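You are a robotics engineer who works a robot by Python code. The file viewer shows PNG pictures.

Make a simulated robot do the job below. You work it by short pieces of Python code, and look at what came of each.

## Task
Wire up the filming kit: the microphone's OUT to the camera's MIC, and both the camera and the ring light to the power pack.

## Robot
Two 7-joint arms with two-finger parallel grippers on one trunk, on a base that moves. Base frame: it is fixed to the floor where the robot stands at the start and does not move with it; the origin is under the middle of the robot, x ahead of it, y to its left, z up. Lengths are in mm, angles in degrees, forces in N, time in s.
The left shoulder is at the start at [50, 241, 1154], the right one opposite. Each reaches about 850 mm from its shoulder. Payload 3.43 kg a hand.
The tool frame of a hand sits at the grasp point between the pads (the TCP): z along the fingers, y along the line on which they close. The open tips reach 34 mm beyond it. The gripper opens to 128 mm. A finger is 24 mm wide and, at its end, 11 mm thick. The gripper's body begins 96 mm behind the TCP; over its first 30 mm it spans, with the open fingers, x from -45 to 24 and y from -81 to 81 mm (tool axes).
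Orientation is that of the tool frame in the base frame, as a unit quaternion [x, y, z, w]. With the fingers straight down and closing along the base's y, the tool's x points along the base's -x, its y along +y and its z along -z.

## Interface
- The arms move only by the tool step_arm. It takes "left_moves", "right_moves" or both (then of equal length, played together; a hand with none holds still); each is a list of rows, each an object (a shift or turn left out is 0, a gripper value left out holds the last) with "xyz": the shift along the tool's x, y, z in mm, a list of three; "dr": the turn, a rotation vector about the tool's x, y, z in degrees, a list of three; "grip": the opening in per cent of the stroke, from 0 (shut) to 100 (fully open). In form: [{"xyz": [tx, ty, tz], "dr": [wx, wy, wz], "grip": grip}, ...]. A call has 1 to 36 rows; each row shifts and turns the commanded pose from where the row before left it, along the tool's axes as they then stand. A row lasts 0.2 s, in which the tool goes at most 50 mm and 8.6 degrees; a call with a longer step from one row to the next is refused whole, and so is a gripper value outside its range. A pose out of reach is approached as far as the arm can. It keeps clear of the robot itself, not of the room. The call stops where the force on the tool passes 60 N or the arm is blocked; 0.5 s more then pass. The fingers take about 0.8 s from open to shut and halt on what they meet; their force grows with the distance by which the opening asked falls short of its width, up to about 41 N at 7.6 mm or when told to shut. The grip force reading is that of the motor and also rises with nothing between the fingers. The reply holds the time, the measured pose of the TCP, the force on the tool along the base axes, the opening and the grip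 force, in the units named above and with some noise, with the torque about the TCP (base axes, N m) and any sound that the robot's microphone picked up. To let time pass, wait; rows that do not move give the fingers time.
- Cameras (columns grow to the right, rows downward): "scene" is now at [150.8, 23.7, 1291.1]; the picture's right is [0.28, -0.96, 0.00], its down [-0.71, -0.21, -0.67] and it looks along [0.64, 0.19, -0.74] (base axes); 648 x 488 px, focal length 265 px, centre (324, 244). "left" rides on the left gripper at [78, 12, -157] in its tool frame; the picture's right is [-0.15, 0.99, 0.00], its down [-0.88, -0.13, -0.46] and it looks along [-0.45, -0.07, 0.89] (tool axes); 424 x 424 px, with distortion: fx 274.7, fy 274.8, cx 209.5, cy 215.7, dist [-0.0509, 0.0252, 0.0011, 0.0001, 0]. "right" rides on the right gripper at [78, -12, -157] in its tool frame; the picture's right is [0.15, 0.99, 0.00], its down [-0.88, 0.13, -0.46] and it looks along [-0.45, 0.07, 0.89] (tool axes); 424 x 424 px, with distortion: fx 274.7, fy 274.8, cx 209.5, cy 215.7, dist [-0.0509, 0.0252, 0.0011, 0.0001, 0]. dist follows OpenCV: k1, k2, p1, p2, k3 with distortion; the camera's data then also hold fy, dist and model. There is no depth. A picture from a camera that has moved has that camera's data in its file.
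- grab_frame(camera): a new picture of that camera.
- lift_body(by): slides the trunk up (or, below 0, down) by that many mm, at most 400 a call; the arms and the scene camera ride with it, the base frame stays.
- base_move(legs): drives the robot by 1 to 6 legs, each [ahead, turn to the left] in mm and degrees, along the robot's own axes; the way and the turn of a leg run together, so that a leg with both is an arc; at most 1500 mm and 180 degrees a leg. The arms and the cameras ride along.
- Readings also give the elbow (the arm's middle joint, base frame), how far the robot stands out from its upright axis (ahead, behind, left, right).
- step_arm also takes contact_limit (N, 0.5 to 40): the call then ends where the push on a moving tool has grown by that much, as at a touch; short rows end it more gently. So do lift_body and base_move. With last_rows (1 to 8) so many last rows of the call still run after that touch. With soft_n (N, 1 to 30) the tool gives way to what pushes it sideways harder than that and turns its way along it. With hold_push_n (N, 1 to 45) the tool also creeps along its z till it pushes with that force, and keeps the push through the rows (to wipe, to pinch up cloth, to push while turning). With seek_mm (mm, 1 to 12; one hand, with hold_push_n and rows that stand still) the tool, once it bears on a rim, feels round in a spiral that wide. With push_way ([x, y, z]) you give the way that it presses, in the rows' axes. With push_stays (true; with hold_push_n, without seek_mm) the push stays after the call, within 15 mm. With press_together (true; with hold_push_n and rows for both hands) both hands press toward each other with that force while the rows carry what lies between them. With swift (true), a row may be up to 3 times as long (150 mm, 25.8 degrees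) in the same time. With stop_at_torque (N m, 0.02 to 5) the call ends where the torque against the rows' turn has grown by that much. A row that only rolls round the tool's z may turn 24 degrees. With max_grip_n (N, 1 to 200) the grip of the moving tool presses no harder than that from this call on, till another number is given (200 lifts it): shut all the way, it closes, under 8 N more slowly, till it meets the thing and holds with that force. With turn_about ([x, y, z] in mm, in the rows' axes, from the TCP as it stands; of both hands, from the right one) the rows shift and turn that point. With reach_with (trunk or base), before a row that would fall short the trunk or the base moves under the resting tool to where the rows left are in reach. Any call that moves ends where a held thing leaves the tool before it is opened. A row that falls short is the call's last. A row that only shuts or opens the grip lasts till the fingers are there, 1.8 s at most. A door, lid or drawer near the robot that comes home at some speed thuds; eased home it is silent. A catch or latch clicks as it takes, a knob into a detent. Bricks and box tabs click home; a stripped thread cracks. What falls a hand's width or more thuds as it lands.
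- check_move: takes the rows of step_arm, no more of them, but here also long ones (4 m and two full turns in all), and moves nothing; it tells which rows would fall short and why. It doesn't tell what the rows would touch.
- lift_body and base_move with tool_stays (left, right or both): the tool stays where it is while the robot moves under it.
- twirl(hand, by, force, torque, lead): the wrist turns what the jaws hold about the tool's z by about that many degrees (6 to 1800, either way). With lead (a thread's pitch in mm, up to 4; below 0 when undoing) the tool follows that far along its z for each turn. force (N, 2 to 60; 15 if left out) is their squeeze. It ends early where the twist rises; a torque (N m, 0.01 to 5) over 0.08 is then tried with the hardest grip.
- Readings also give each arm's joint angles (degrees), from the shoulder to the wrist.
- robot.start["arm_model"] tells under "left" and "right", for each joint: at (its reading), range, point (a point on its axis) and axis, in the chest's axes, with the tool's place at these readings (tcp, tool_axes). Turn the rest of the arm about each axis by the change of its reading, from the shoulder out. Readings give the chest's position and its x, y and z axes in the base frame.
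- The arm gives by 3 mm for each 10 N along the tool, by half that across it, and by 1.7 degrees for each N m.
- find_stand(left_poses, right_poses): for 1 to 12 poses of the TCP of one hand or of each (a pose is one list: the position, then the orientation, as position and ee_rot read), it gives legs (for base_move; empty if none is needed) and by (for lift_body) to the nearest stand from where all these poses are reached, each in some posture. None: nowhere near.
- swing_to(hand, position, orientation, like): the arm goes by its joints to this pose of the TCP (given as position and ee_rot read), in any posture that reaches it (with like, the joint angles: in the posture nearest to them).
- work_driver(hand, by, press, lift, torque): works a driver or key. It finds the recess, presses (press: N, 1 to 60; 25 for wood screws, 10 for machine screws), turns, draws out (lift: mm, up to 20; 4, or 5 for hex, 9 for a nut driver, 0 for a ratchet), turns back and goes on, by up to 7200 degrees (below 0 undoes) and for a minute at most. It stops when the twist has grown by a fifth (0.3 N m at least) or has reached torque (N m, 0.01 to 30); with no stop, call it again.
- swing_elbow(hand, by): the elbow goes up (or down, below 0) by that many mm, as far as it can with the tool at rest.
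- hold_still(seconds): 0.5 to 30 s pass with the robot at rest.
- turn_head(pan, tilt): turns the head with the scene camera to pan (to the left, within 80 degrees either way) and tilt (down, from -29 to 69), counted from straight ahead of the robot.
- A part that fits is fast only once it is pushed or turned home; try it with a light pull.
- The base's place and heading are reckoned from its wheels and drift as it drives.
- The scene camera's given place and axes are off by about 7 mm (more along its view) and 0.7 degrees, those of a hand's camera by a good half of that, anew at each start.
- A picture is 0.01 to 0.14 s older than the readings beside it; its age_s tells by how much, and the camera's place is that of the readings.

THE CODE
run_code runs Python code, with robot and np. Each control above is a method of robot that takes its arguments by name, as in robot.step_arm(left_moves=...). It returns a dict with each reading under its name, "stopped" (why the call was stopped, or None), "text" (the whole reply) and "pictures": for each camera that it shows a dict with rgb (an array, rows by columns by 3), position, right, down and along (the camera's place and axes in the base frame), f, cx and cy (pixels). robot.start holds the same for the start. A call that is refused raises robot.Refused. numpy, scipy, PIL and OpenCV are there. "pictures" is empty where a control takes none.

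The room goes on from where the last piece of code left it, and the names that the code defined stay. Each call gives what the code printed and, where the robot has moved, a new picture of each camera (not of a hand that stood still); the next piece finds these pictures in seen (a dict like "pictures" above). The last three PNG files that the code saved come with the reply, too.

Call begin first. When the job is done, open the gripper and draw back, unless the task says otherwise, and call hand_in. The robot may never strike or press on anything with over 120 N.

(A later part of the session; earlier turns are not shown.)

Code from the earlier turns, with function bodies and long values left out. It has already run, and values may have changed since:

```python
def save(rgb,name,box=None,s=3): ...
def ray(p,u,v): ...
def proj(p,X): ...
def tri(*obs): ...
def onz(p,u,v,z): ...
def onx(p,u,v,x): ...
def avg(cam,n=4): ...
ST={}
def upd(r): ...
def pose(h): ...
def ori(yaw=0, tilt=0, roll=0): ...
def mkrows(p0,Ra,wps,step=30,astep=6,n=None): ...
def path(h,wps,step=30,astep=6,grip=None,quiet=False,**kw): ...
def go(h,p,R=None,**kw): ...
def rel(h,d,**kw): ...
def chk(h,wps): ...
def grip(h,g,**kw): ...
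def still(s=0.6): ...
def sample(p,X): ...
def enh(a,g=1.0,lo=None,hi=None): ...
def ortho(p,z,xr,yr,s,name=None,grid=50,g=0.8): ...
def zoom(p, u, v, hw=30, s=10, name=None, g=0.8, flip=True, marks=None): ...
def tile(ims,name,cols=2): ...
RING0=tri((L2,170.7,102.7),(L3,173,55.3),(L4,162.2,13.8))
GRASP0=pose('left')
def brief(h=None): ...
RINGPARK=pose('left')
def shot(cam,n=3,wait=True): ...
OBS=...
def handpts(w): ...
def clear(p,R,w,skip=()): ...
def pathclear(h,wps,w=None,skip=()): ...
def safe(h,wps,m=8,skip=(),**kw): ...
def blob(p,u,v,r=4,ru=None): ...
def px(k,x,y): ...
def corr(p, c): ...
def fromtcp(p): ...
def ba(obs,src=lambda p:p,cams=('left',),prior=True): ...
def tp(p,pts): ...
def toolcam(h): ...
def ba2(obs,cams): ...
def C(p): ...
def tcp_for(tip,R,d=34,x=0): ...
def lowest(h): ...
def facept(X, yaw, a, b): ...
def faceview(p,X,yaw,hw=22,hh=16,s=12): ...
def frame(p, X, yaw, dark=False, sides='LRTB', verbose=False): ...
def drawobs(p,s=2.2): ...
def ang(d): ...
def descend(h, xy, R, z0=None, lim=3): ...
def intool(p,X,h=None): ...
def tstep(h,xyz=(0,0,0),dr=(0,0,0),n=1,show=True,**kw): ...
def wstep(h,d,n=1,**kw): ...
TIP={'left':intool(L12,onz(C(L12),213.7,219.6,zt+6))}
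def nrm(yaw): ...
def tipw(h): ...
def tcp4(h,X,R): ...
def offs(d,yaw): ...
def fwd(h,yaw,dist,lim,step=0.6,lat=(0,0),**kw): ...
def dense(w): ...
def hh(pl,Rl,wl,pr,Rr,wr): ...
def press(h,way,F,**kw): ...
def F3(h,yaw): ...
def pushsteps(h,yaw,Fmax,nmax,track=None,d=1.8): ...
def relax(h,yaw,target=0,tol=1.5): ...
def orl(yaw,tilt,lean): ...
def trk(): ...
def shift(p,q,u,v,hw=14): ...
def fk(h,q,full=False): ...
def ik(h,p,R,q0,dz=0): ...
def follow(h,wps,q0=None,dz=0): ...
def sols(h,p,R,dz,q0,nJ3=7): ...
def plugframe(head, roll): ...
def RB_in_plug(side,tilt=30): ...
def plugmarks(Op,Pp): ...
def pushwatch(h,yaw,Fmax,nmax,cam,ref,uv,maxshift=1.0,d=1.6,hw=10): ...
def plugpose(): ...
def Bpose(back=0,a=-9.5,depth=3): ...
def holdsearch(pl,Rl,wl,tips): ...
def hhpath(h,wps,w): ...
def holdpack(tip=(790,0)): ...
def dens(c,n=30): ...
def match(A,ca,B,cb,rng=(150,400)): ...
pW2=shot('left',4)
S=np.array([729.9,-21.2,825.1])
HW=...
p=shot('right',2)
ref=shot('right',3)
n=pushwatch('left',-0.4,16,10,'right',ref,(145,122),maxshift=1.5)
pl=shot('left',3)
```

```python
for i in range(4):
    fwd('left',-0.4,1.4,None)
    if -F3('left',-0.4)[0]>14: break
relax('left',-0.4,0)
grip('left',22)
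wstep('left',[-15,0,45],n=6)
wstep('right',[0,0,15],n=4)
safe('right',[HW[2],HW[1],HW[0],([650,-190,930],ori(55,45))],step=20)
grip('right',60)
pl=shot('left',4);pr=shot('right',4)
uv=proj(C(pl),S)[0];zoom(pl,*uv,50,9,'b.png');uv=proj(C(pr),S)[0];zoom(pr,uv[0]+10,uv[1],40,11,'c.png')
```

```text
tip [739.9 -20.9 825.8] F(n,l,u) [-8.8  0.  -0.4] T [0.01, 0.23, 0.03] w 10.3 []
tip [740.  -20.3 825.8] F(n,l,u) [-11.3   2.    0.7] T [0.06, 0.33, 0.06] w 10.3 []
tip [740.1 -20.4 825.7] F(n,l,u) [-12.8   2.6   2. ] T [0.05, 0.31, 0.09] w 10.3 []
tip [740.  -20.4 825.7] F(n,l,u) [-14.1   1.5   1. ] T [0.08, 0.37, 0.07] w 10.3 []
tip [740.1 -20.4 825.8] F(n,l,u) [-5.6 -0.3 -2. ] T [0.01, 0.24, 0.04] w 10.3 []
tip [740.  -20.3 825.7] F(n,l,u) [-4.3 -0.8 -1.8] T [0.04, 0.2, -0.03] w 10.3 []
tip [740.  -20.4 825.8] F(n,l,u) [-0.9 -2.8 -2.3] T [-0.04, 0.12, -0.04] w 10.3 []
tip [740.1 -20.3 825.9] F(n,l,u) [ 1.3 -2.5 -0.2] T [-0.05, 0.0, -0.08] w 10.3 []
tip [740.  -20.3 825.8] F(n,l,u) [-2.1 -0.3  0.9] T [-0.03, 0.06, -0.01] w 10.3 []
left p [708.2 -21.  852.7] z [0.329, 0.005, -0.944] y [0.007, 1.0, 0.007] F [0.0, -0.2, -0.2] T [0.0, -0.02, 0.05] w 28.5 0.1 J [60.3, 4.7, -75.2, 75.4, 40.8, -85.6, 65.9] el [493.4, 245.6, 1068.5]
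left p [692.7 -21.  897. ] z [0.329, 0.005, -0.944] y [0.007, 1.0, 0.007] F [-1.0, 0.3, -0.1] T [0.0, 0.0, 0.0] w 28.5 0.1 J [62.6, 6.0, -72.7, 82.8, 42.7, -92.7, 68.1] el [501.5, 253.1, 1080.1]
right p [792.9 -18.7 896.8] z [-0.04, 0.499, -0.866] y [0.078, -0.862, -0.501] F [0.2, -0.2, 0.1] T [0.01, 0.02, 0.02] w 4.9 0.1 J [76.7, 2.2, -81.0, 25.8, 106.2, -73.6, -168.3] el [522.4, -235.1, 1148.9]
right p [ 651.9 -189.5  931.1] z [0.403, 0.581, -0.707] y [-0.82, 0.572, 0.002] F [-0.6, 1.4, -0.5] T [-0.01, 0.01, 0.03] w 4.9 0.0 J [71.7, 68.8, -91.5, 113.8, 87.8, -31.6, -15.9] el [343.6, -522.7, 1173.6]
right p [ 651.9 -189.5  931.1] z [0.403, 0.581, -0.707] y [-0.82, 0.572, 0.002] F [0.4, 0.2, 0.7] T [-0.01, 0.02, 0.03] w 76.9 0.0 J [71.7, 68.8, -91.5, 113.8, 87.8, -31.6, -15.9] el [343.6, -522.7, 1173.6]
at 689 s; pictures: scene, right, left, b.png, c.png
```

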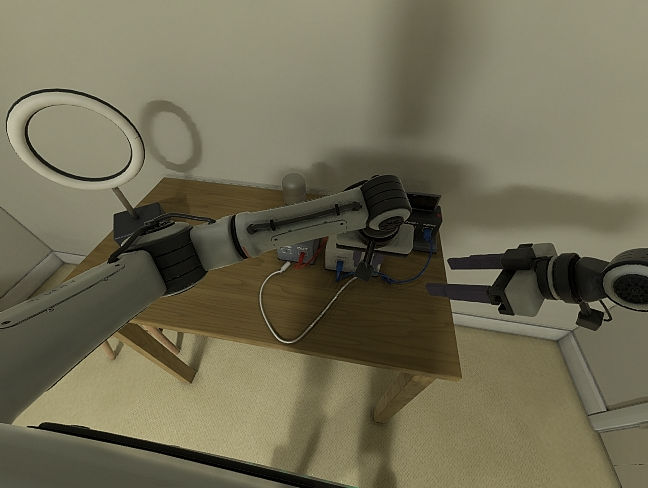

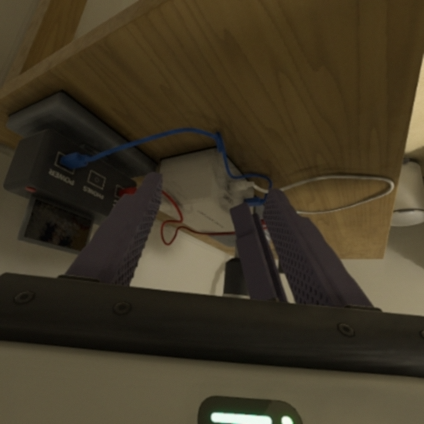

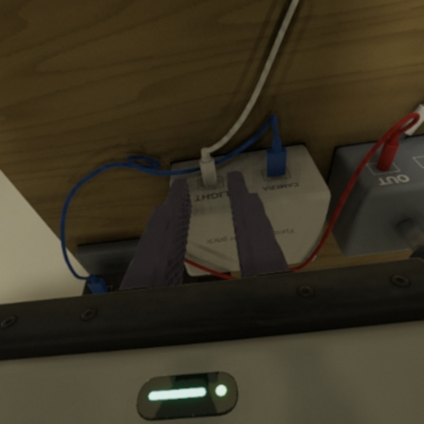

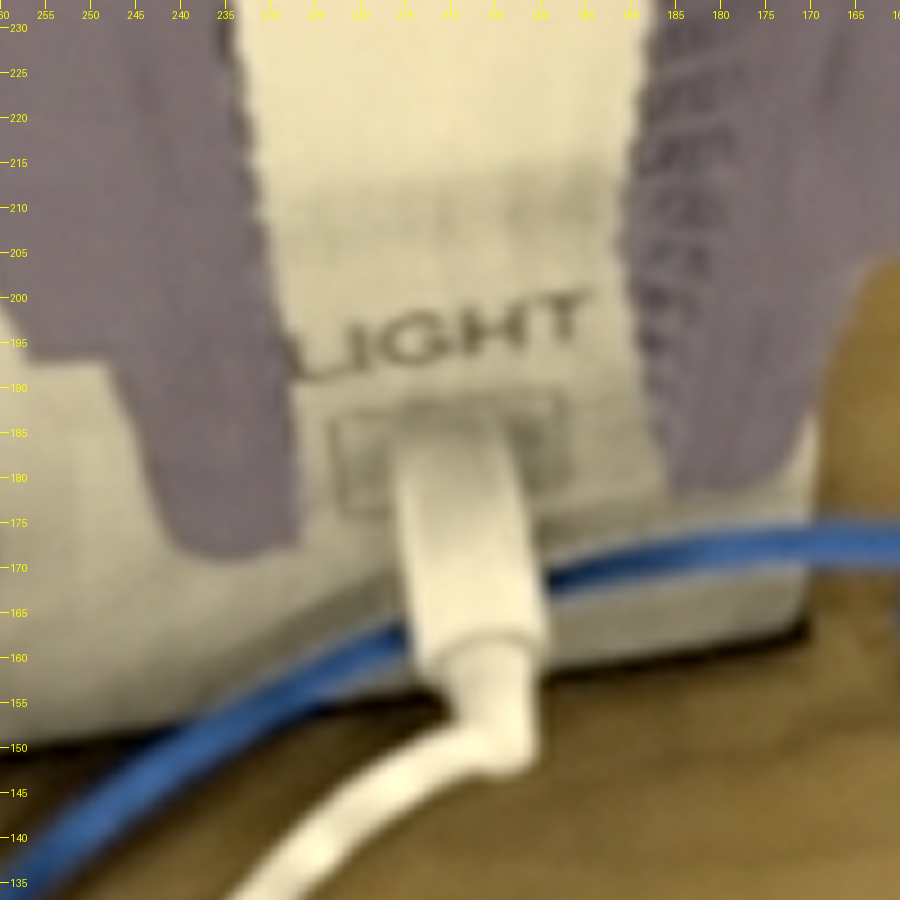

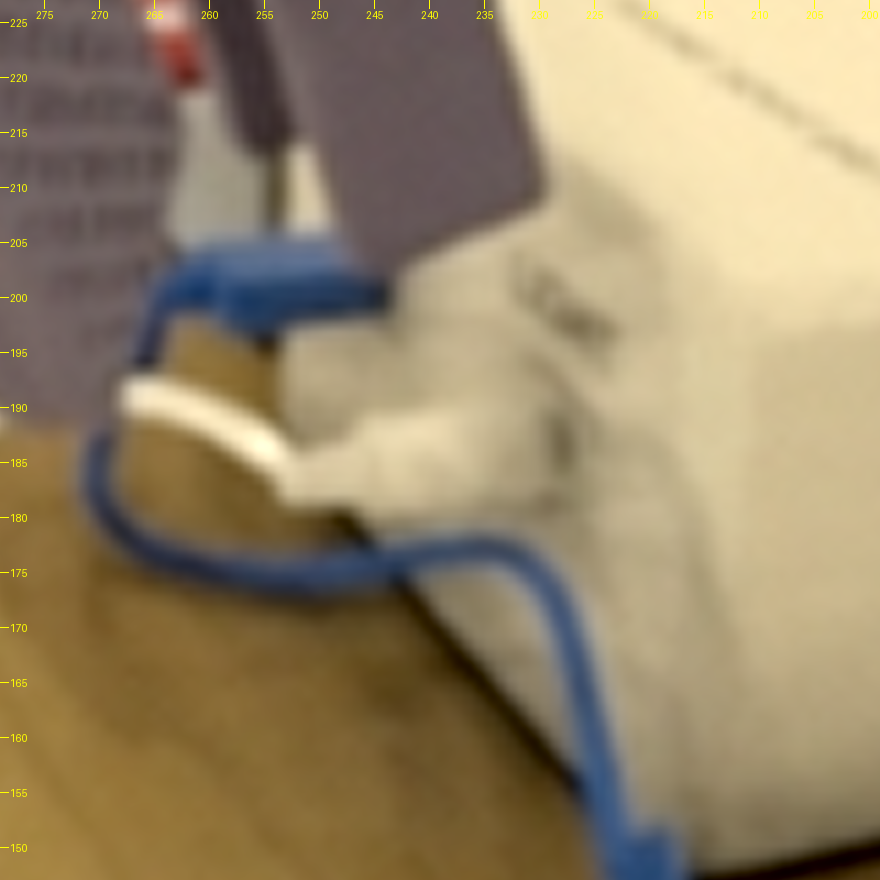

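```python
OBS['whiteplug1']=((692,-30,816),(730,-12,833))
safe('left',[([640,30,950],ori(-15,19)),([640,190,940],ori(-45,15))],step=25,grip=50)
pW1=shot('left',4);zoom(pW1,212,160,150,3,'a.png')
ortho(C(pW1),785,(520,780),(-40,300),2.5,'b.png')
ps=shot('scene',3);ortho(C(ps),783,(480,800),(-250,300),1.7,'c.png')
```

```text
left p [639.3 189.4 944.9] z [0.184, -0.177, -0.967] y [0.707, 0.707, 0.005] F [0.2, 0.4, 1.1] T [-0.05, 0.01, -0.02] w 63.6 0.0 J [60.4, 49.7, -61.7, 111.4, 71.4, -86.6, 10.2] el [414.2, 465.4, 1120.4]
Traceback (most recent call last):
  File "code146", line 5, in <module>
    ps=shot('scene',3);ortho(C(ps),783,(480,800),(-250,300),1.7,'c.png')
                             ~^^^^
  File "code23", line 16, in C
    def C(p): return corr(fromtcp(p),CAL[p['cam']])
                          ~~~~~~~^^^
  File "code21", line 26, in fromtcp
    h=p['cam'];q=dict(p);t,M=NOM[h];q['position']=p[h+'_p']+p[h+'_R'].apply(t);q['right'],q['down'],q['along']=p[h+'_R'].apply(M);return q
                             ~~~^^^
KeyError: 'scene'
at 693 s; pictures: scene, left, a.png, b.png
```

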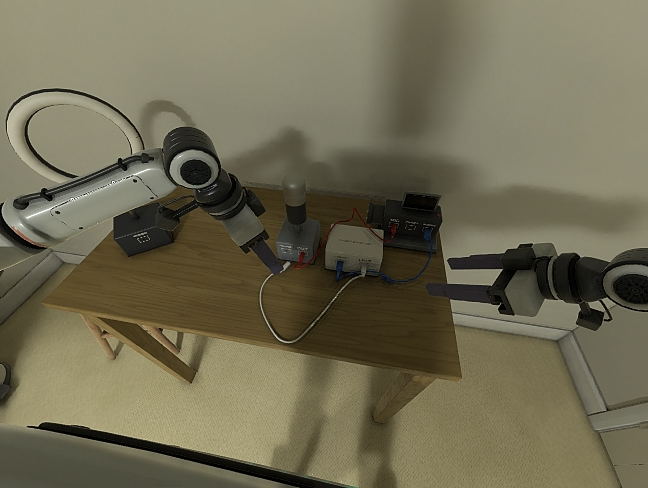

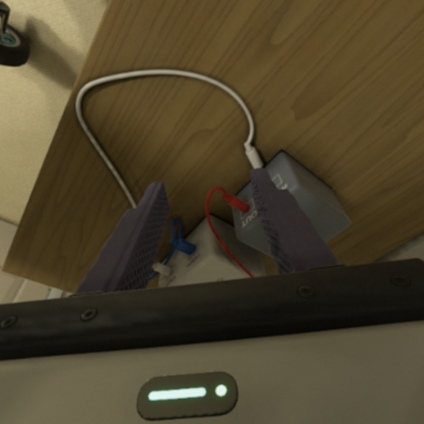

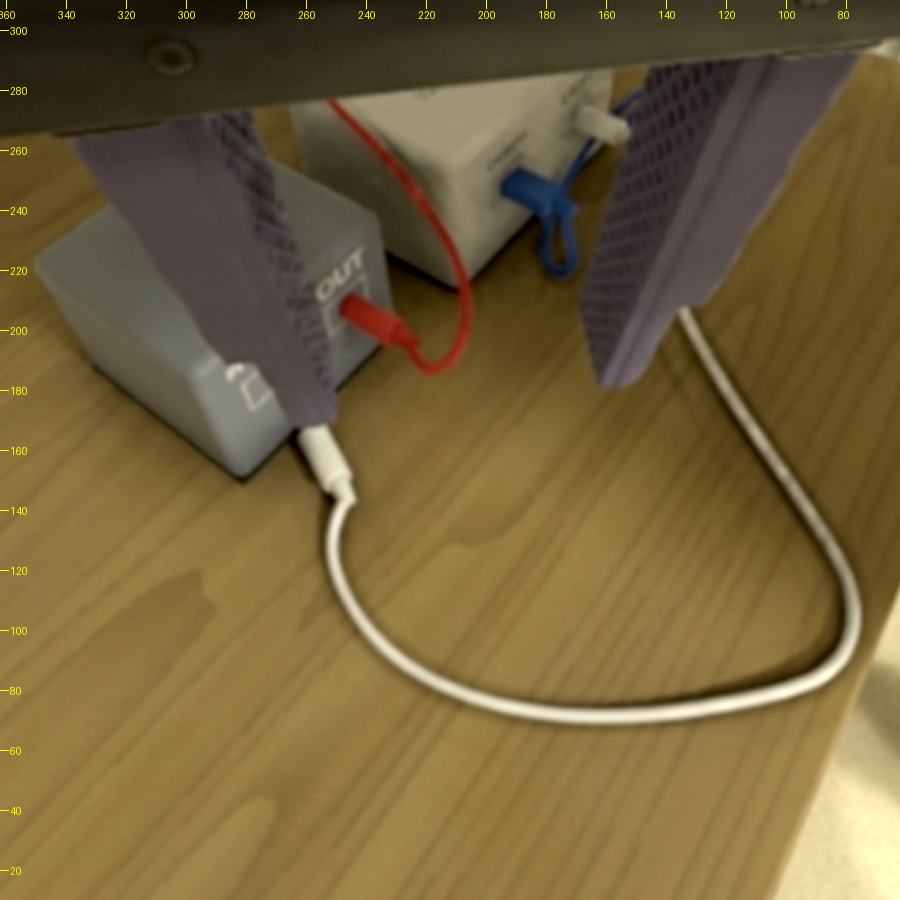

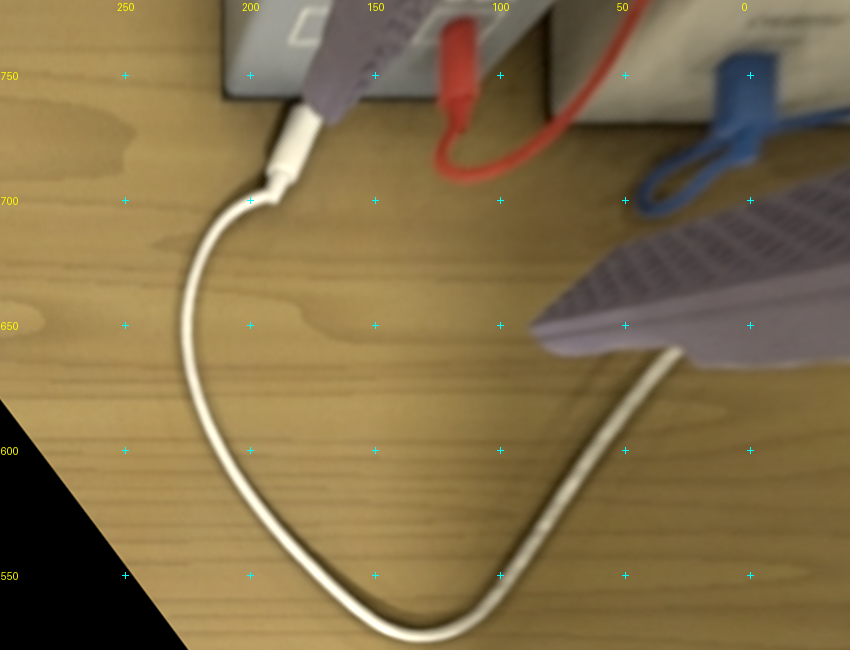

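```python
p_,R_=pose('right')
for xy in [(650,60),(650,100),(660,130),(680,160),(715,185)]:
    out=[]
    for yw in(-20,0,20,40):
        R=ori(yw,19);w=[([600,-50,930],ori(max(yw,10),19)),(tcp_for([xy[0],xy[1],860],R),R),(tcp_for([xy[0],xy[1],783],R),R)]
        t=robot.check_move(right_moves=mkrows(p_,R_,w,45,8))['text'];out.append((yw,'ok' if t.startswith('every') else t[20:130]))
    print(xy,out)
print(GRASP0,RINGPARK,RING0)
print(ST['stands out'],ST['robot x, y, heading'],ST['trunk travel left (down, up)'])
```

```text
(650, 60) [(-20, 'ok'), (0, 'ok'), (20, 'ok'), (40, 'ok')]
(650, 100) [(-20, 'l short: row 11, 12, 13 (row 11: the arm would meet the other arm; short by 10.0 mm and 2.0 degrees; the last '), (0, 'ok'), (20, 'ok'), (40, 'ok')]
(660, 130) [(-20, 'l short: row 12, 13, 14 (row 12: the arm would meet the other arm; short by 37.0 mm and 6.0 degrees; the last '), (0, 'l short: row 12, 13, 14 (row 12: the arm would meet the other arm; short by 16.0 mm and 1.0 degrees; the last '), (20, 'ok'), (40, 'ok')]
(680, 160) [(-20, 'l short: row 12, 13, 14, 15 (row 12: the arm would meet the other arm; short by 28.0 mm and 4.0 degrees; no cl'), (0, 'l short: row 12, 13, 14 (row 12: the arm would meet the other arm; short by 46.0 mm and 2.0 degrees; no clear '), (20, 'l short: row 11, 12, 13 (row 11: the arm would meet the other arm; short by 16.0 mm and 0.0 degrees; the last '), (40, 'ok')]
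(715, 185) [(-20, 'l short: row 12, 13, 14, 15 (row 12: the arm would meet the other arm; short by 42.0 mm and 5.0 degrees; no cl'), (0, 'l short: row 12, 13, 14, 15 (row 12: the arm would meet the other arm; short by 14.0 mm and 1.0 degrees; no cl'), (20, 'l short: row 12, 13, 14 (row 12: the arm would meet the other arm; short by 27.0 mm and 0.0 degrees; no clear '), (40, "l short: row 11, 12 (row 11: the arm would meet the robot's body; short by 34.0 mm and 0.0 degrees; the last p")]
(array([619.2,   7.3, 910.3]), Rotation.from_matrix(array([[-0.4,  0.2,  0.9],
                            [ 0.1,  1. , -0.2],
                            [-0.9,  0. , -0.4]]))) (array([759.3, 611.7, 908.4]), Rotation.from_matrix(array([[-0.3, -0.5,  0.8],
                            [-0.2,  0.9,  0.5],
                            [-0.9, -0. , -0.4]]))) (array([560.8,  10.1, 823.7]), array([0.2, 0.3, 0.2]))
[540.0, 280.0, 537.0, 586.0] [170.1, 0.5, -0.0] [-389.0, 12.0]
at 693 s; pictures: scene
```

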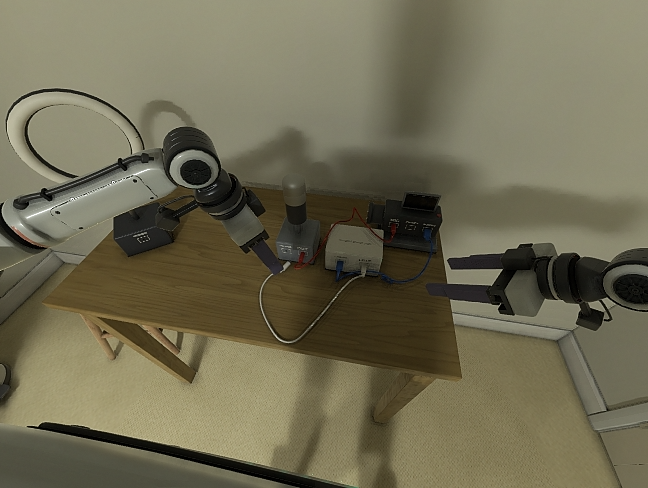

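```python
R=ori(-23,19)
safe('left',[(tcp_for([690,196,870],R),R),(tcp_for([708,189,825],R),R)],step=15,grip=20)
pW2=shot('left',4);uv=proj(C(pW2),[722,183,785])[0];print(uv);zoom(pW2,uv[0],uv[1],45,10,'b.png')
```

```text
Traceback (most recent call last):
  File "code148", line 2, in <module>
    safe('left',[(tcp_for([690,196,870],R),R),(tcp_for([708,189,825],R),R)],step=15,grip=20)
    ~~~~^^^^^^^^^^^^^^^^^^^^^^^^^^^^^^^^^^^^^^^^^^^^^^^^^^^^^^^^^^^^^^^^^^^^^^^^^^^^^^^^^^^^
  File "code19", line 41, in safe
    if min(c.values())<m: raise Exception(f'too near {c}')
                          ^^^^^^^^^^^^^^^^^^^^^^^^^^^^^^^^
Exception: too near {'redplug1': 3.3, 'micbase': 11.2, 'table': 42.4}
at 693 s; pictures: none, as the robot has not moved
```

```python
grip('left',20)
safe('left',[(tcp_for([690,196,870],R),R),(tcp_for([708,189,825],R),R)],step=15)
pW2=shot('left',4);uv=proj(C(pW2),[722,183,785])[0];print(uv);zoom(pW2,uv[0],uv[1],45,10,'b.png')
```

```text
left p [639.3 189.5 944.9] z [0.184, -0.177, -0.967] y [0.707, 0.707, 0.005] F [-0.1, 0.5, 0.3] T [0.03, -0.01, -0.01] w 25.4 0.1 J [60.4, 49.7, -61.7, 111.4, 71.4, -86.6, 10.3] el [414.2, 465.4, 1120.4]
left p [696.9 194.  853.8] z [0.297, -0.135, -0.945] y [0.395, 0.919, -0.008] F [0.6, 0.0, 0.1] T [0.04, -0.01, -0.02] w 25.4 0.0 J [52.7, 43.5, -65.4, 98.4, 55.7, -73.7, 27.0] el [411.8, 441.4, 1080.5]
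[209.6 176.3]
at 697 s; pictures: scene, left, b.png
```

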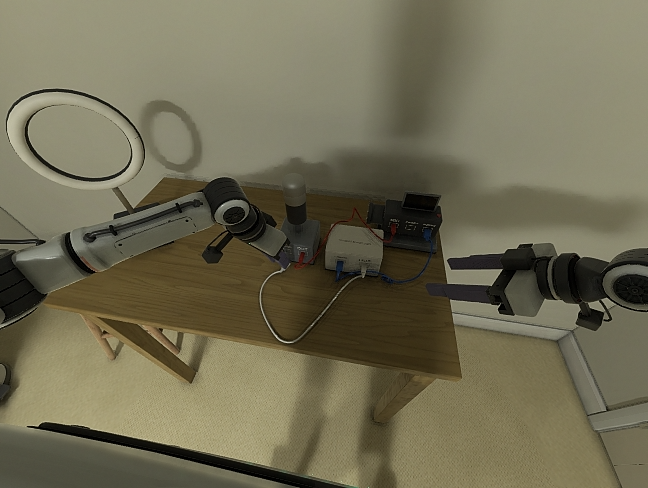

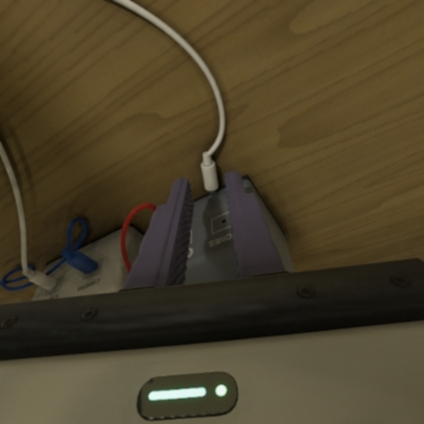

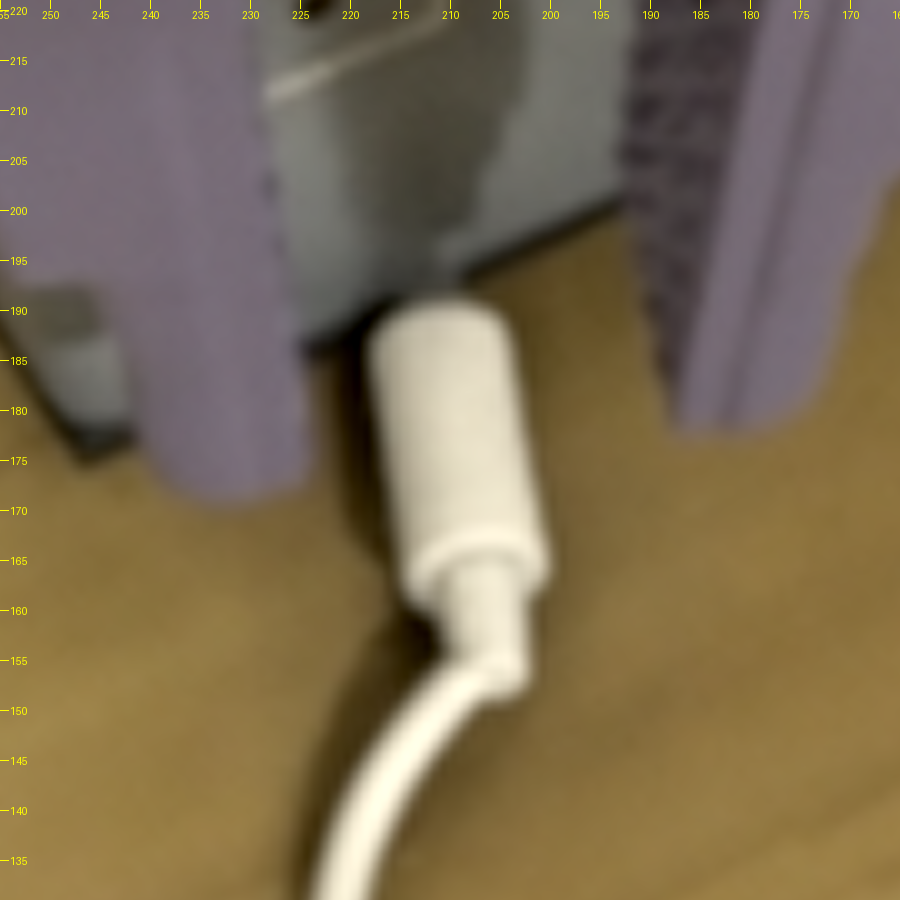

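```python
W2=C(pW2);f_=onz(W2,211,186.5,785.2);r_=onz(W2,207.3,163,785.2);print(f_,r_)
d=f_-r_;yw=np.degrees(np.arctan2(d[1],d[0]));print(yw,np.linalg.norm(d))
R=ori(yw,19);c=r_+nrm(yw)*6
print(clear(tcp_for([c[0],c[1],783],R),R,25.5,('table',)))
descend('left',c[:2],R)
grip('left',0)
p=shot('left',3);zoom(p,208,185,45,10,'a.png')
```

```text
[732.7 178.2 785.2] [708.7 188.7 785.2]
-23.806490827078306 26.18770071724949
{'wall': np.float64(315.08901598176476), 'micbase': np.float64(7.848019262965295), 'michead': np.float64(52.23589830898521), 'pack': np.float64(80.57579620105845), 'camplate': np.float64(246.7179708439864), 'cambody': np.float64(216.8624908344959), 'camscreen': np.float64(284.1397184997391), 'ringbase': np.float64(232.77742724763985), 'ring': np.float64(203.52741263666212), 'redplug1': np.float64(8.128679460312268), 'redplug2': np.float64(245.50184710841174), 'blueplug1': np.float64(319.0574527584944), 'blueplug2': np.float64(107.73948885938141), 'whiteplug1': np.float64(147.29061799305546)}
left p [703.7 191.9 816.1] z [0.297, -0.132, -0.946] y [0.408, 0.913, 0.001] F [-0.3, 0.6, 0.1] T [0.0, 0.04, 0.01] w 25.4 0.1 J [50.2, 40.9, -66.8, 92.9, 53.0, -69.4, 24.5] el [416.6, 428.9, 1062.3]
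  >> ["stopped in row 9 (left hand): the force on the tool changed by as much as was asked; the commanded pose now lies on the row's line, as far along as the tool got"]
left p [703.7 191.8 816.1] z [0.297, -0.132, -0.946] y [0.408, 0.913, 0.001] F [-0.2, -0.2, 1.2] T [-0.03, 0.02, 0.01] w 25.4 0.1 J [50.2, 40.9, -66.8, 92.9, 53.0, -69.4, 24.5] el [416.6, 428.9, 1062.3]
lowest 780.033302822517 tip [713.8 187.3 783.9]
left p [703.4 191.5 816.1] z [0.296, -0.134, -0.946] y [0.411, 0.912, -0.001] F [-0.9, -0.4, -1.1] T [0.0, 0.0, -0.03] w 10.2 41.4 J [50.2, 40.9, -66.8, 92.9, 53.1, -69.4, 24.4] el [416.6, 428.9, 1062.3]
at 703 s; pictures: scene, left, a.png
```

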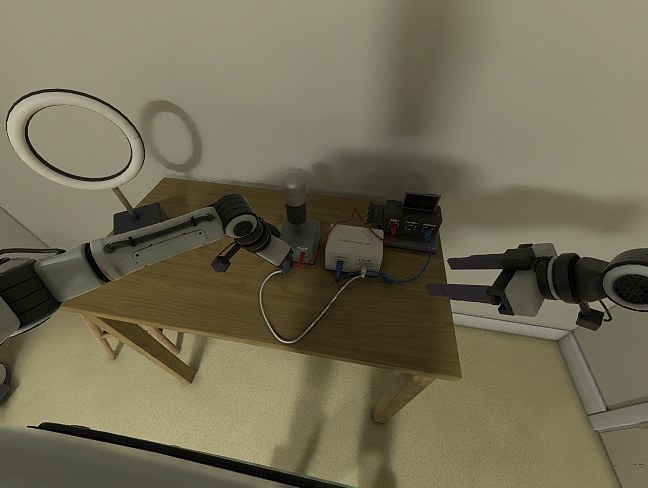

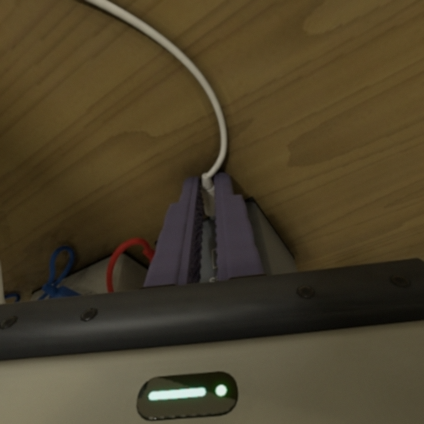

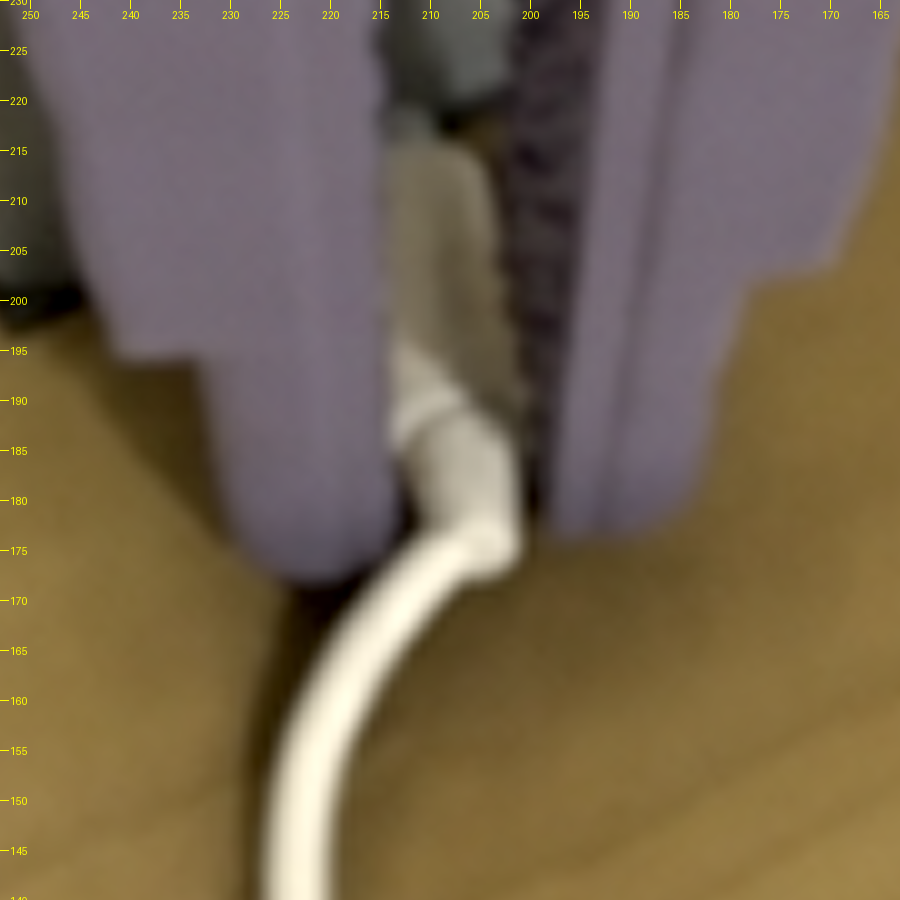

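```python
def ft(x,y,z,yw,t=19): R=ori(yw,t);return (tcp_for([x,y,z],R),R)
path('left',[ft(700,192,790,-22),ft(675,185,790,-15),ft(660,150,790,0),ft(652,105,790,10)],step=6,astep=3,contact_limit=5)
ps=shot('scene',3);ortho(ps,783,(400,800),(-250,300),1.6,'c.png')
```

```text
left p [642.  103.2 822.6] z [0.321, 0.061, -0.945] y [-0.182, 0.983, 0.002] F [-0.2, 0.9, 1.2] T [0.04, 0.0, 0.0] w 10.2 41.1 J [44.6, 25.4, -67.1, 102.5, 31.9, -92.9, 74.9] el [432.1, 355.9, 1018.9]
at 710 s; pictures: scene, left, c.png
```

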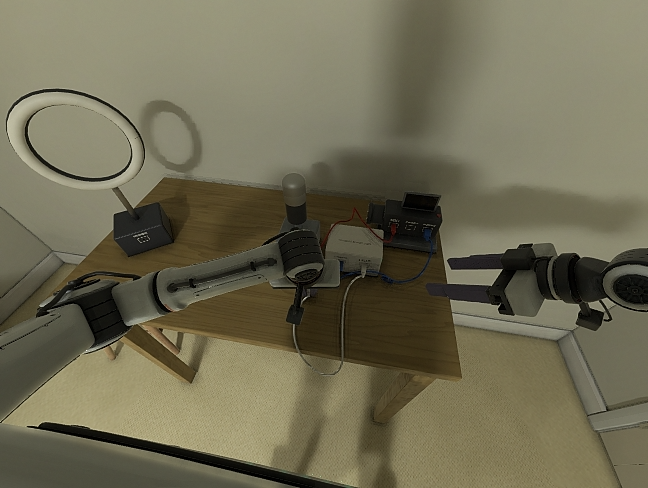

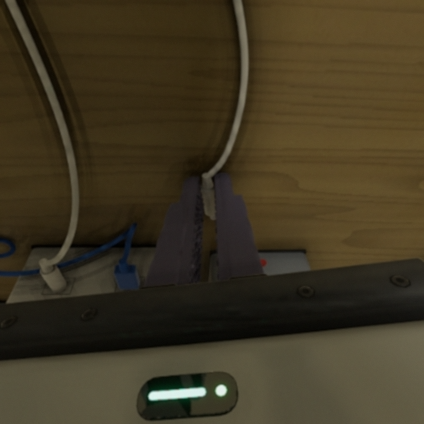

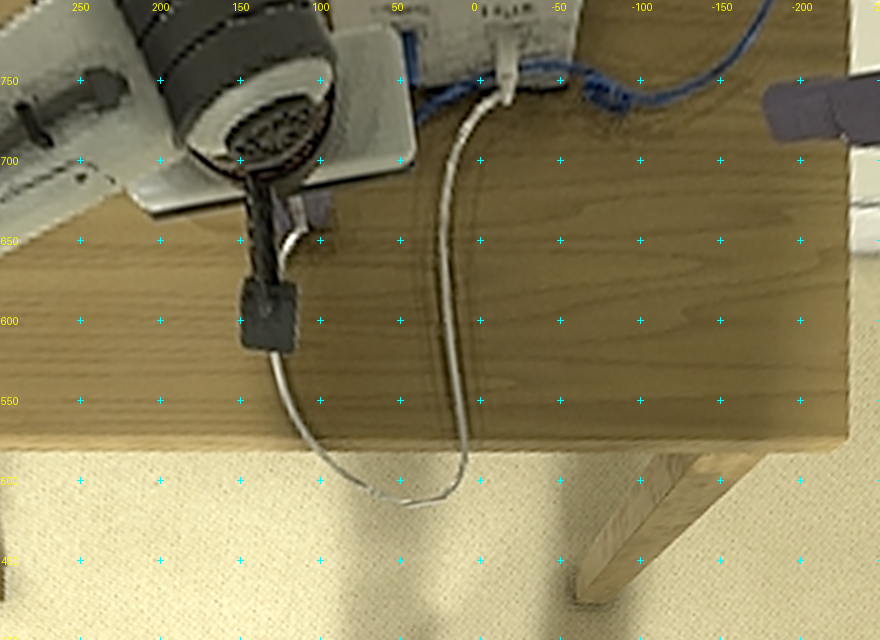

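```python
rel('left',[0,0,-9],step=1.2,contact_limit=3)
grip('left',18)
still(1)
p=shot('left',3);zoom(p,208,185,45,10,'a.png')
```

```text
left p [642.7 102.5 816. ] z [0.321, 0.061, -0.945] y [-0.182, 0.983, 0.002] F [-0.5, 0.6, 0.2] T [0.01, -0.02, 0.0] w 10.2 41.3 J [44.8, 25.4, -68.3, 101.6, 31.9, -91.6, 75.4] el [430.8, 353.2, 1019.1]
  >> ["stopped in row 8 (left hand): the force on the tool changed by as much as was asked; the commanded pose now lies on the row's line, as far along as the tool got"]
left p [642.6 102.5 816. ] z [0.321, 0.061, -0.945] y [-0.182, 0.983, 0.002] F [-1.1, 1.3, 0.2] T [-0.02, 0.03, -0.03] w 23.0 0.0 J [44.8, 25.4, -68.3, 101.6, 31.9, -91.6, 75.4] el [430.8, 353.2, 1019.1]
at 714 s; pictures: scene, left, a.png
```

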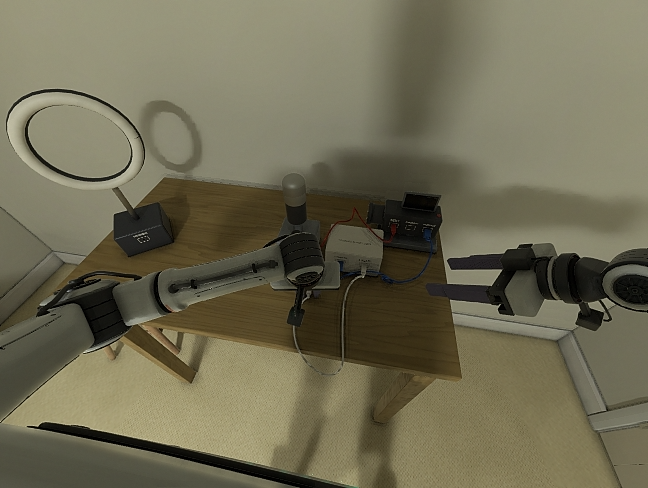

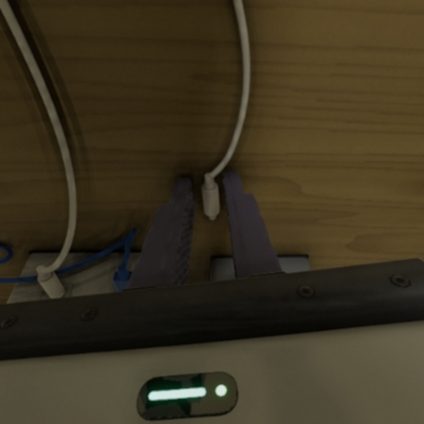

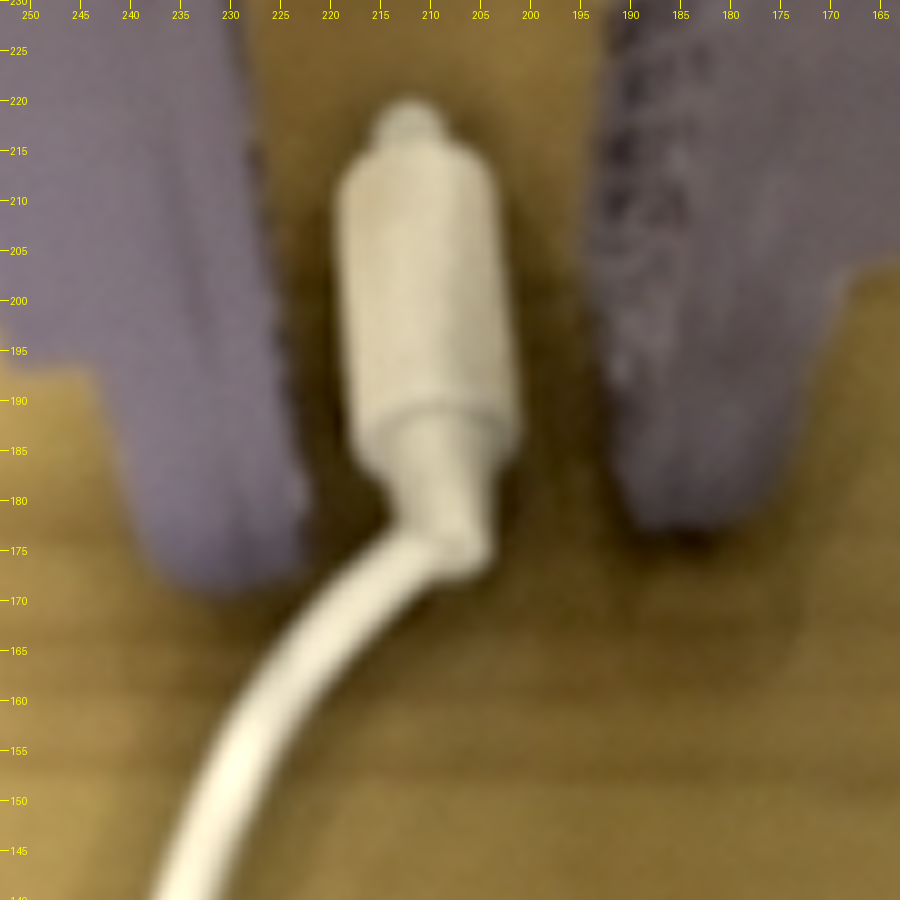

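```python
zc=lowest('left')+6.3;f_=onz(C(p),211.5,210.5,zc);r_=onz(C(p),209.3,186,zc);d=f_-r_;ywB=np.degrees(np.arctan2(d[1],d[0]));print(f_,r_,ywB)
wstep('left',[-5,0,50],n=5)
safe('left',[([600,200,950],ori(0,25)),([590,340,950],ori(-30,30))],step=25)
R=ori(ywB,19);c=r_+nrm(ywB)*11.5
wps=[([620,-80,950],ori(25,25)),(tcp_for([c[0],c[1],880],R),R),(tcp_for([c[0],c[1],822],R),R)]
grip('right',19)
print(hhpath('right',wps,25))
safe('right',wps,step=20)
pW2=shot('right',4);uv=proj(C(pW2),(f_+r_)/2)[0];print(uv);zoom(pW2,uv[0],uv[1],45,10,'b.png',marks=proj(C(pW2),[f_,r_]))
```

```text
[673.4 107.8 786.2] [648.2 104.8 786.2] 6.743311384737441
left p [635.4 102.8 865.6] z [0.321, 0.061, -0.945] y [-0.182, 0.983, 0.002] F [-0.4, 0.4, -0.6] T [0.01, -0.02, 0.0] w 23.0 0.0 J [47.7, 25.9, -65.0, 107.7, 35.5, -99.2, 76.0] el [443.3, 357.3, 1028.8]
left p [593.1 341.3 950.8] z [0.431, -0.25, -0.867] y [0.503, 0.864, 0.0] F [0.3, 0.5, -0.3] T [0.0, -0.01, -0.02] w 23.0 0.1 J [35.5, 91.2, -48.9, 124.6, 80.2, -48.6, 5.8] el [237.6, 552.8, 1216.4]
right p [ 651.9 -189.4  931.1] z [0.403, 0.581, -0.707] y [-0.82, 0.572, 0.002] F [0.4, -0.1, 0.2] T [-0.03, 0.01, -0.04] w 24.0 0.0 J [71.7, 68.8, -91.4, 113.8, 87.8, -31.6, -15.9] el [341.6, -526.2, 1174.2]
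88.94593074153867
right p [649.3 102.2 853.8] z [0.326, 0.039, -0.945] y [-0.12, 0.993, 0.0] F [0.1, 0.4, -0.7] T [-0.01, -0.05, 0.03] w 24.0 0.1 J [70.8, -4.7, -93.5, 75.6, 53.1, -79.1, 77.8] el [509.7, -198.0, 1115.9]
[218.  168.6]
at 725 s; pictures: scene, right, left, b.png
```

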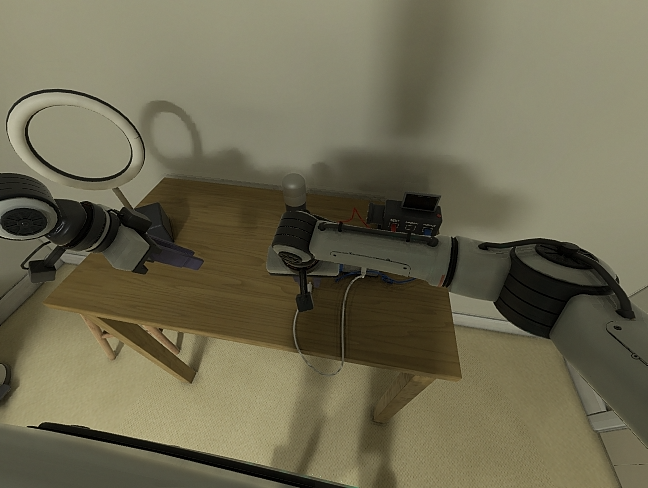

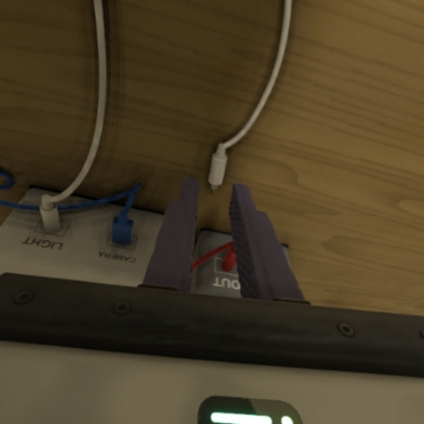

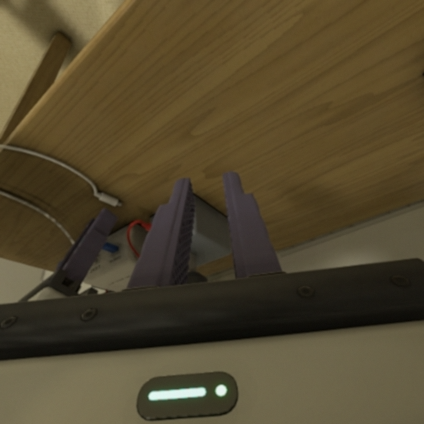

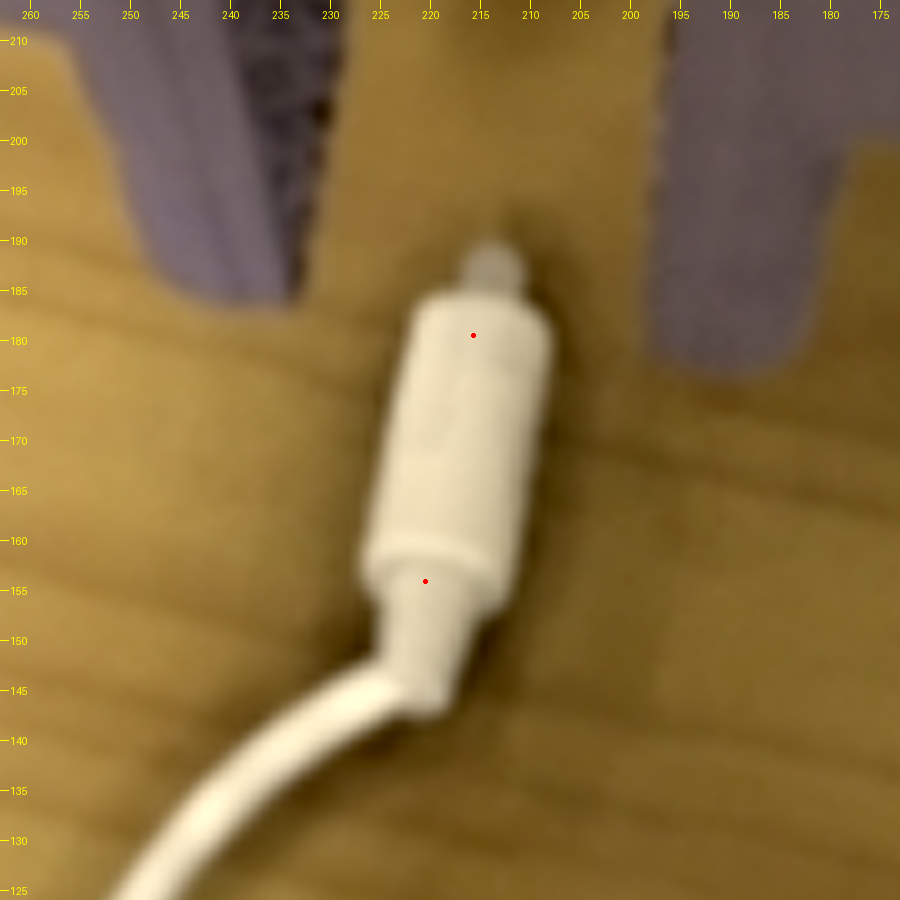

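```python
W2=C(pW2);f_=onz(W2,214.9,180.7,785.8);r_=onz(W2,219.3,155.5,785.8);d=f_-r_;ywB=np.degrees(np.arctan2(d[1],d[0]));print(f_,r_,ywB)
R=ori(ywB,19);c=r_+nrm(ywB)*10.5
descend('right',c[:2],R)
p=shot('right',3);zoom(p,214,195,35,12,'a.png')
grip('right',0,max_grip_n=200)
pG=shot('right',4);zoom(pG,214,195,35,12,'b.png');print(lowest('right'))
```

```text
[674.1 107.3 785.8] [648.4 103.8 785.8] 7.573731901163854
right p [648.5 103.6 815. ] z [0.323, 0.046, -0.945] y [-0.136, 0.991, 0.002] F [-0.2, -0.6, 0.9] T [0.01, -0.01, -0.01] w 24.0 0.1 J [67.1, -5.5, -95.5, 71.7, 50.3, -75.0, 76.2] el [500.5, -195.4, 1095.4]
  >> ["stopped in row 11 (right hand): the force on the tool changed by as much as was asked; the commanded pose now lies on the row's line, as far along as the tool got"]
right p [648.7 103.6 815. ] z [0.323, 0.046, -0.945] y [-0.136, 0.991, 0.002] F [-0.4, 0.5, 0.1] T [0.02, -0.02, 0.02] w 24.0 0.0 J [67.1, -5.5, -95.5, 71.7, 50.3, -75.0, 76.2] el [500.5, -195.4, 1095.4]
lowest 778.9197911438096 tip [659.7 105.2 782.9]
right p [648.7 103.7 815. ] z [0.325, 0.043, -0.945] y [-0.128, 0.992, 0.001] F [-0.4, -0.4, 0.0] T [-0.01, 0.02, -0.02] w 10.3 40.9 J [67.0, -5.7, -95.4, 71.5, 50.2, -75.1, 76.7] el [500.5, -195.4, 1095.4]
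778.9375160765755
at 732 s; pictures: scene, right, a.png, b.png
```

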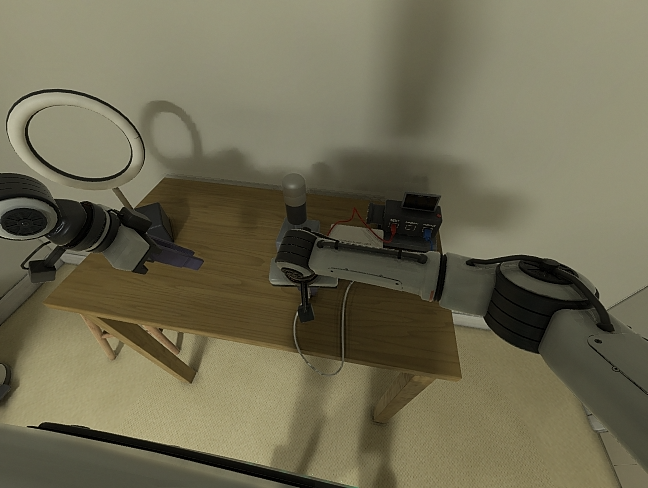

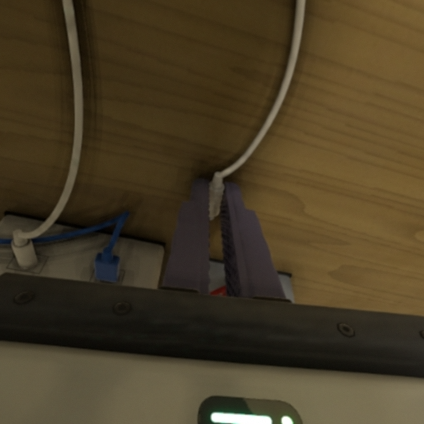

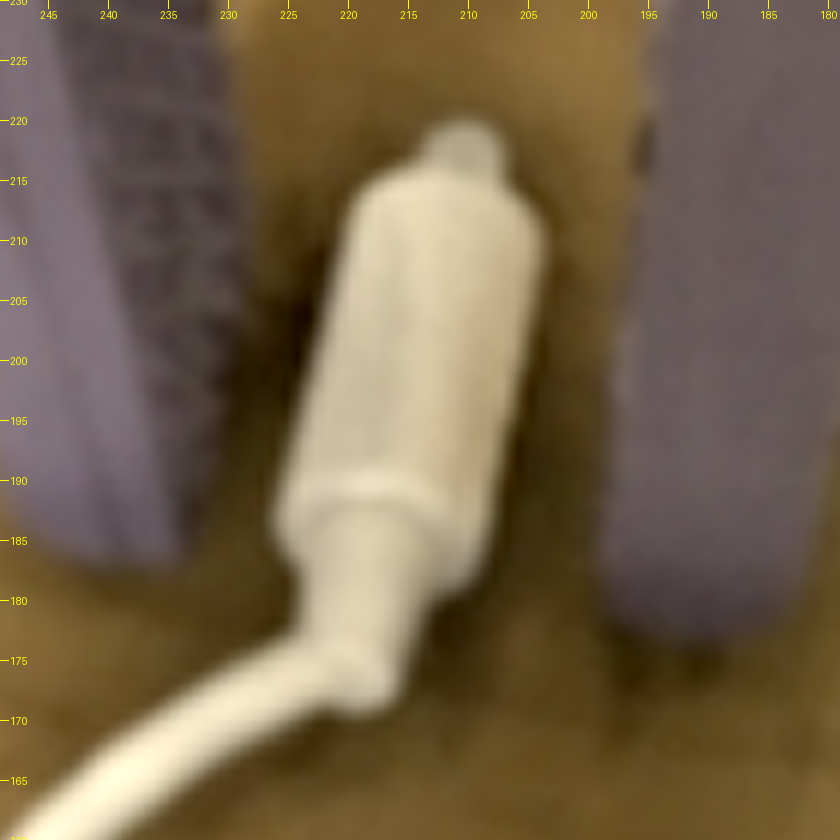

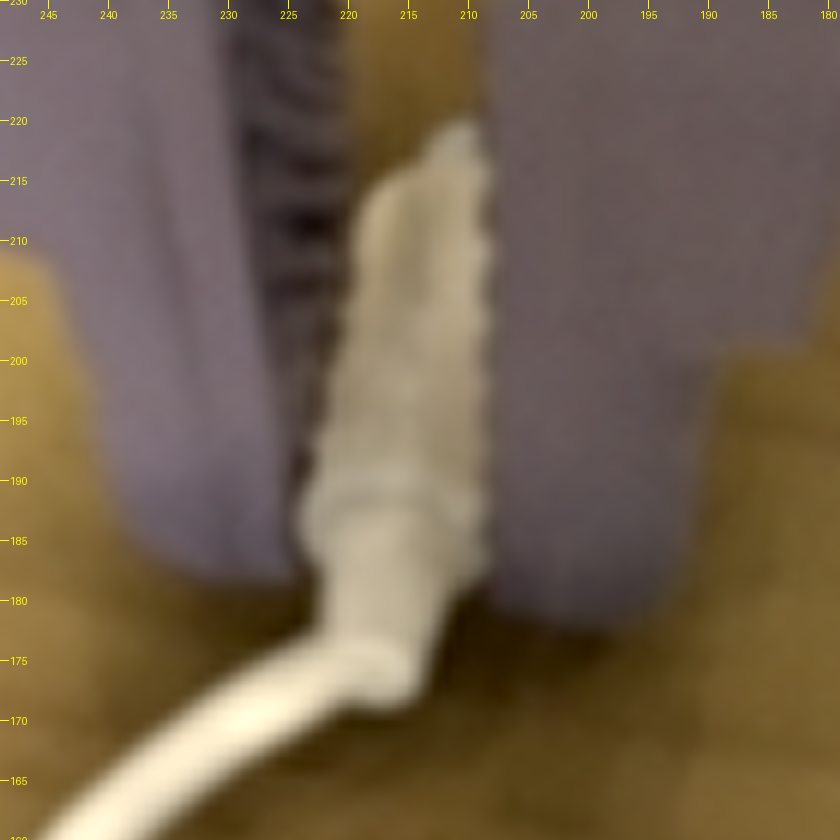

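```python
X=onz(C(pG),210.1,219.9,lowest('right')+6.3+2.4);X[2]-=2.4;TIP['right']=intool(pG,X)+[-1.4,0,0.5];print(TIP['right'])
zc=lowest('right')+6.3
for nm,a in [('front',(211.6,210.5)),('rear',(217.2,185.5))]: X=onz(C(p),*a,zc);print(nm,X,intool(p,X))
wstep('right',[-10,0,70],n=7)
R1=ori(0,19);R2=ori(-20,19)
wps=[(tcp4('right',[640,0,880],R1),R1),(tcp4('right',[640,-170,860],R2),R2)]
safe('right',wps,step=12,astep=4,contact_limit=6)
ps=shot('scene',3);ortho(ps,783,(400,800),(-350,200),1.6,'c.png')
```

```text
[-22.3   0.9  39.3]
front [672.7 107.7 785.2] [-13.3   0.8  36.1]
rear [647.7 104.8 785.2] [10.5  1.2 27.9]
right p [638.3 102.9 886.4] z [0.325, 0.043, -0.945] y [-0.128, 0.992, 0.001] F [0.3, 0.9, -0.2] T [0.0, 0.01, 0.01] w 10.3 41.1 J [72.3, -3.7, -90.0, 80.6, 53.7, -84.1, 78.4] el [515.7, -203.0, 1124.5]
right p [ 608.9 -157.5  886.5] z [0.301, -0.109, -0.947] y [0.341, 0.94, 0.0] F [0.3, -0.3, 0.0] T [0.01, -0.01, 0.0] w 10.2 41.2 J [69.9, 38.7, -88.3, 117.1, 52.6, -90.3, 98.6] el [459.2, -423.0, 1129.8]
at 746 s; pictures: scene, right, c.png
```

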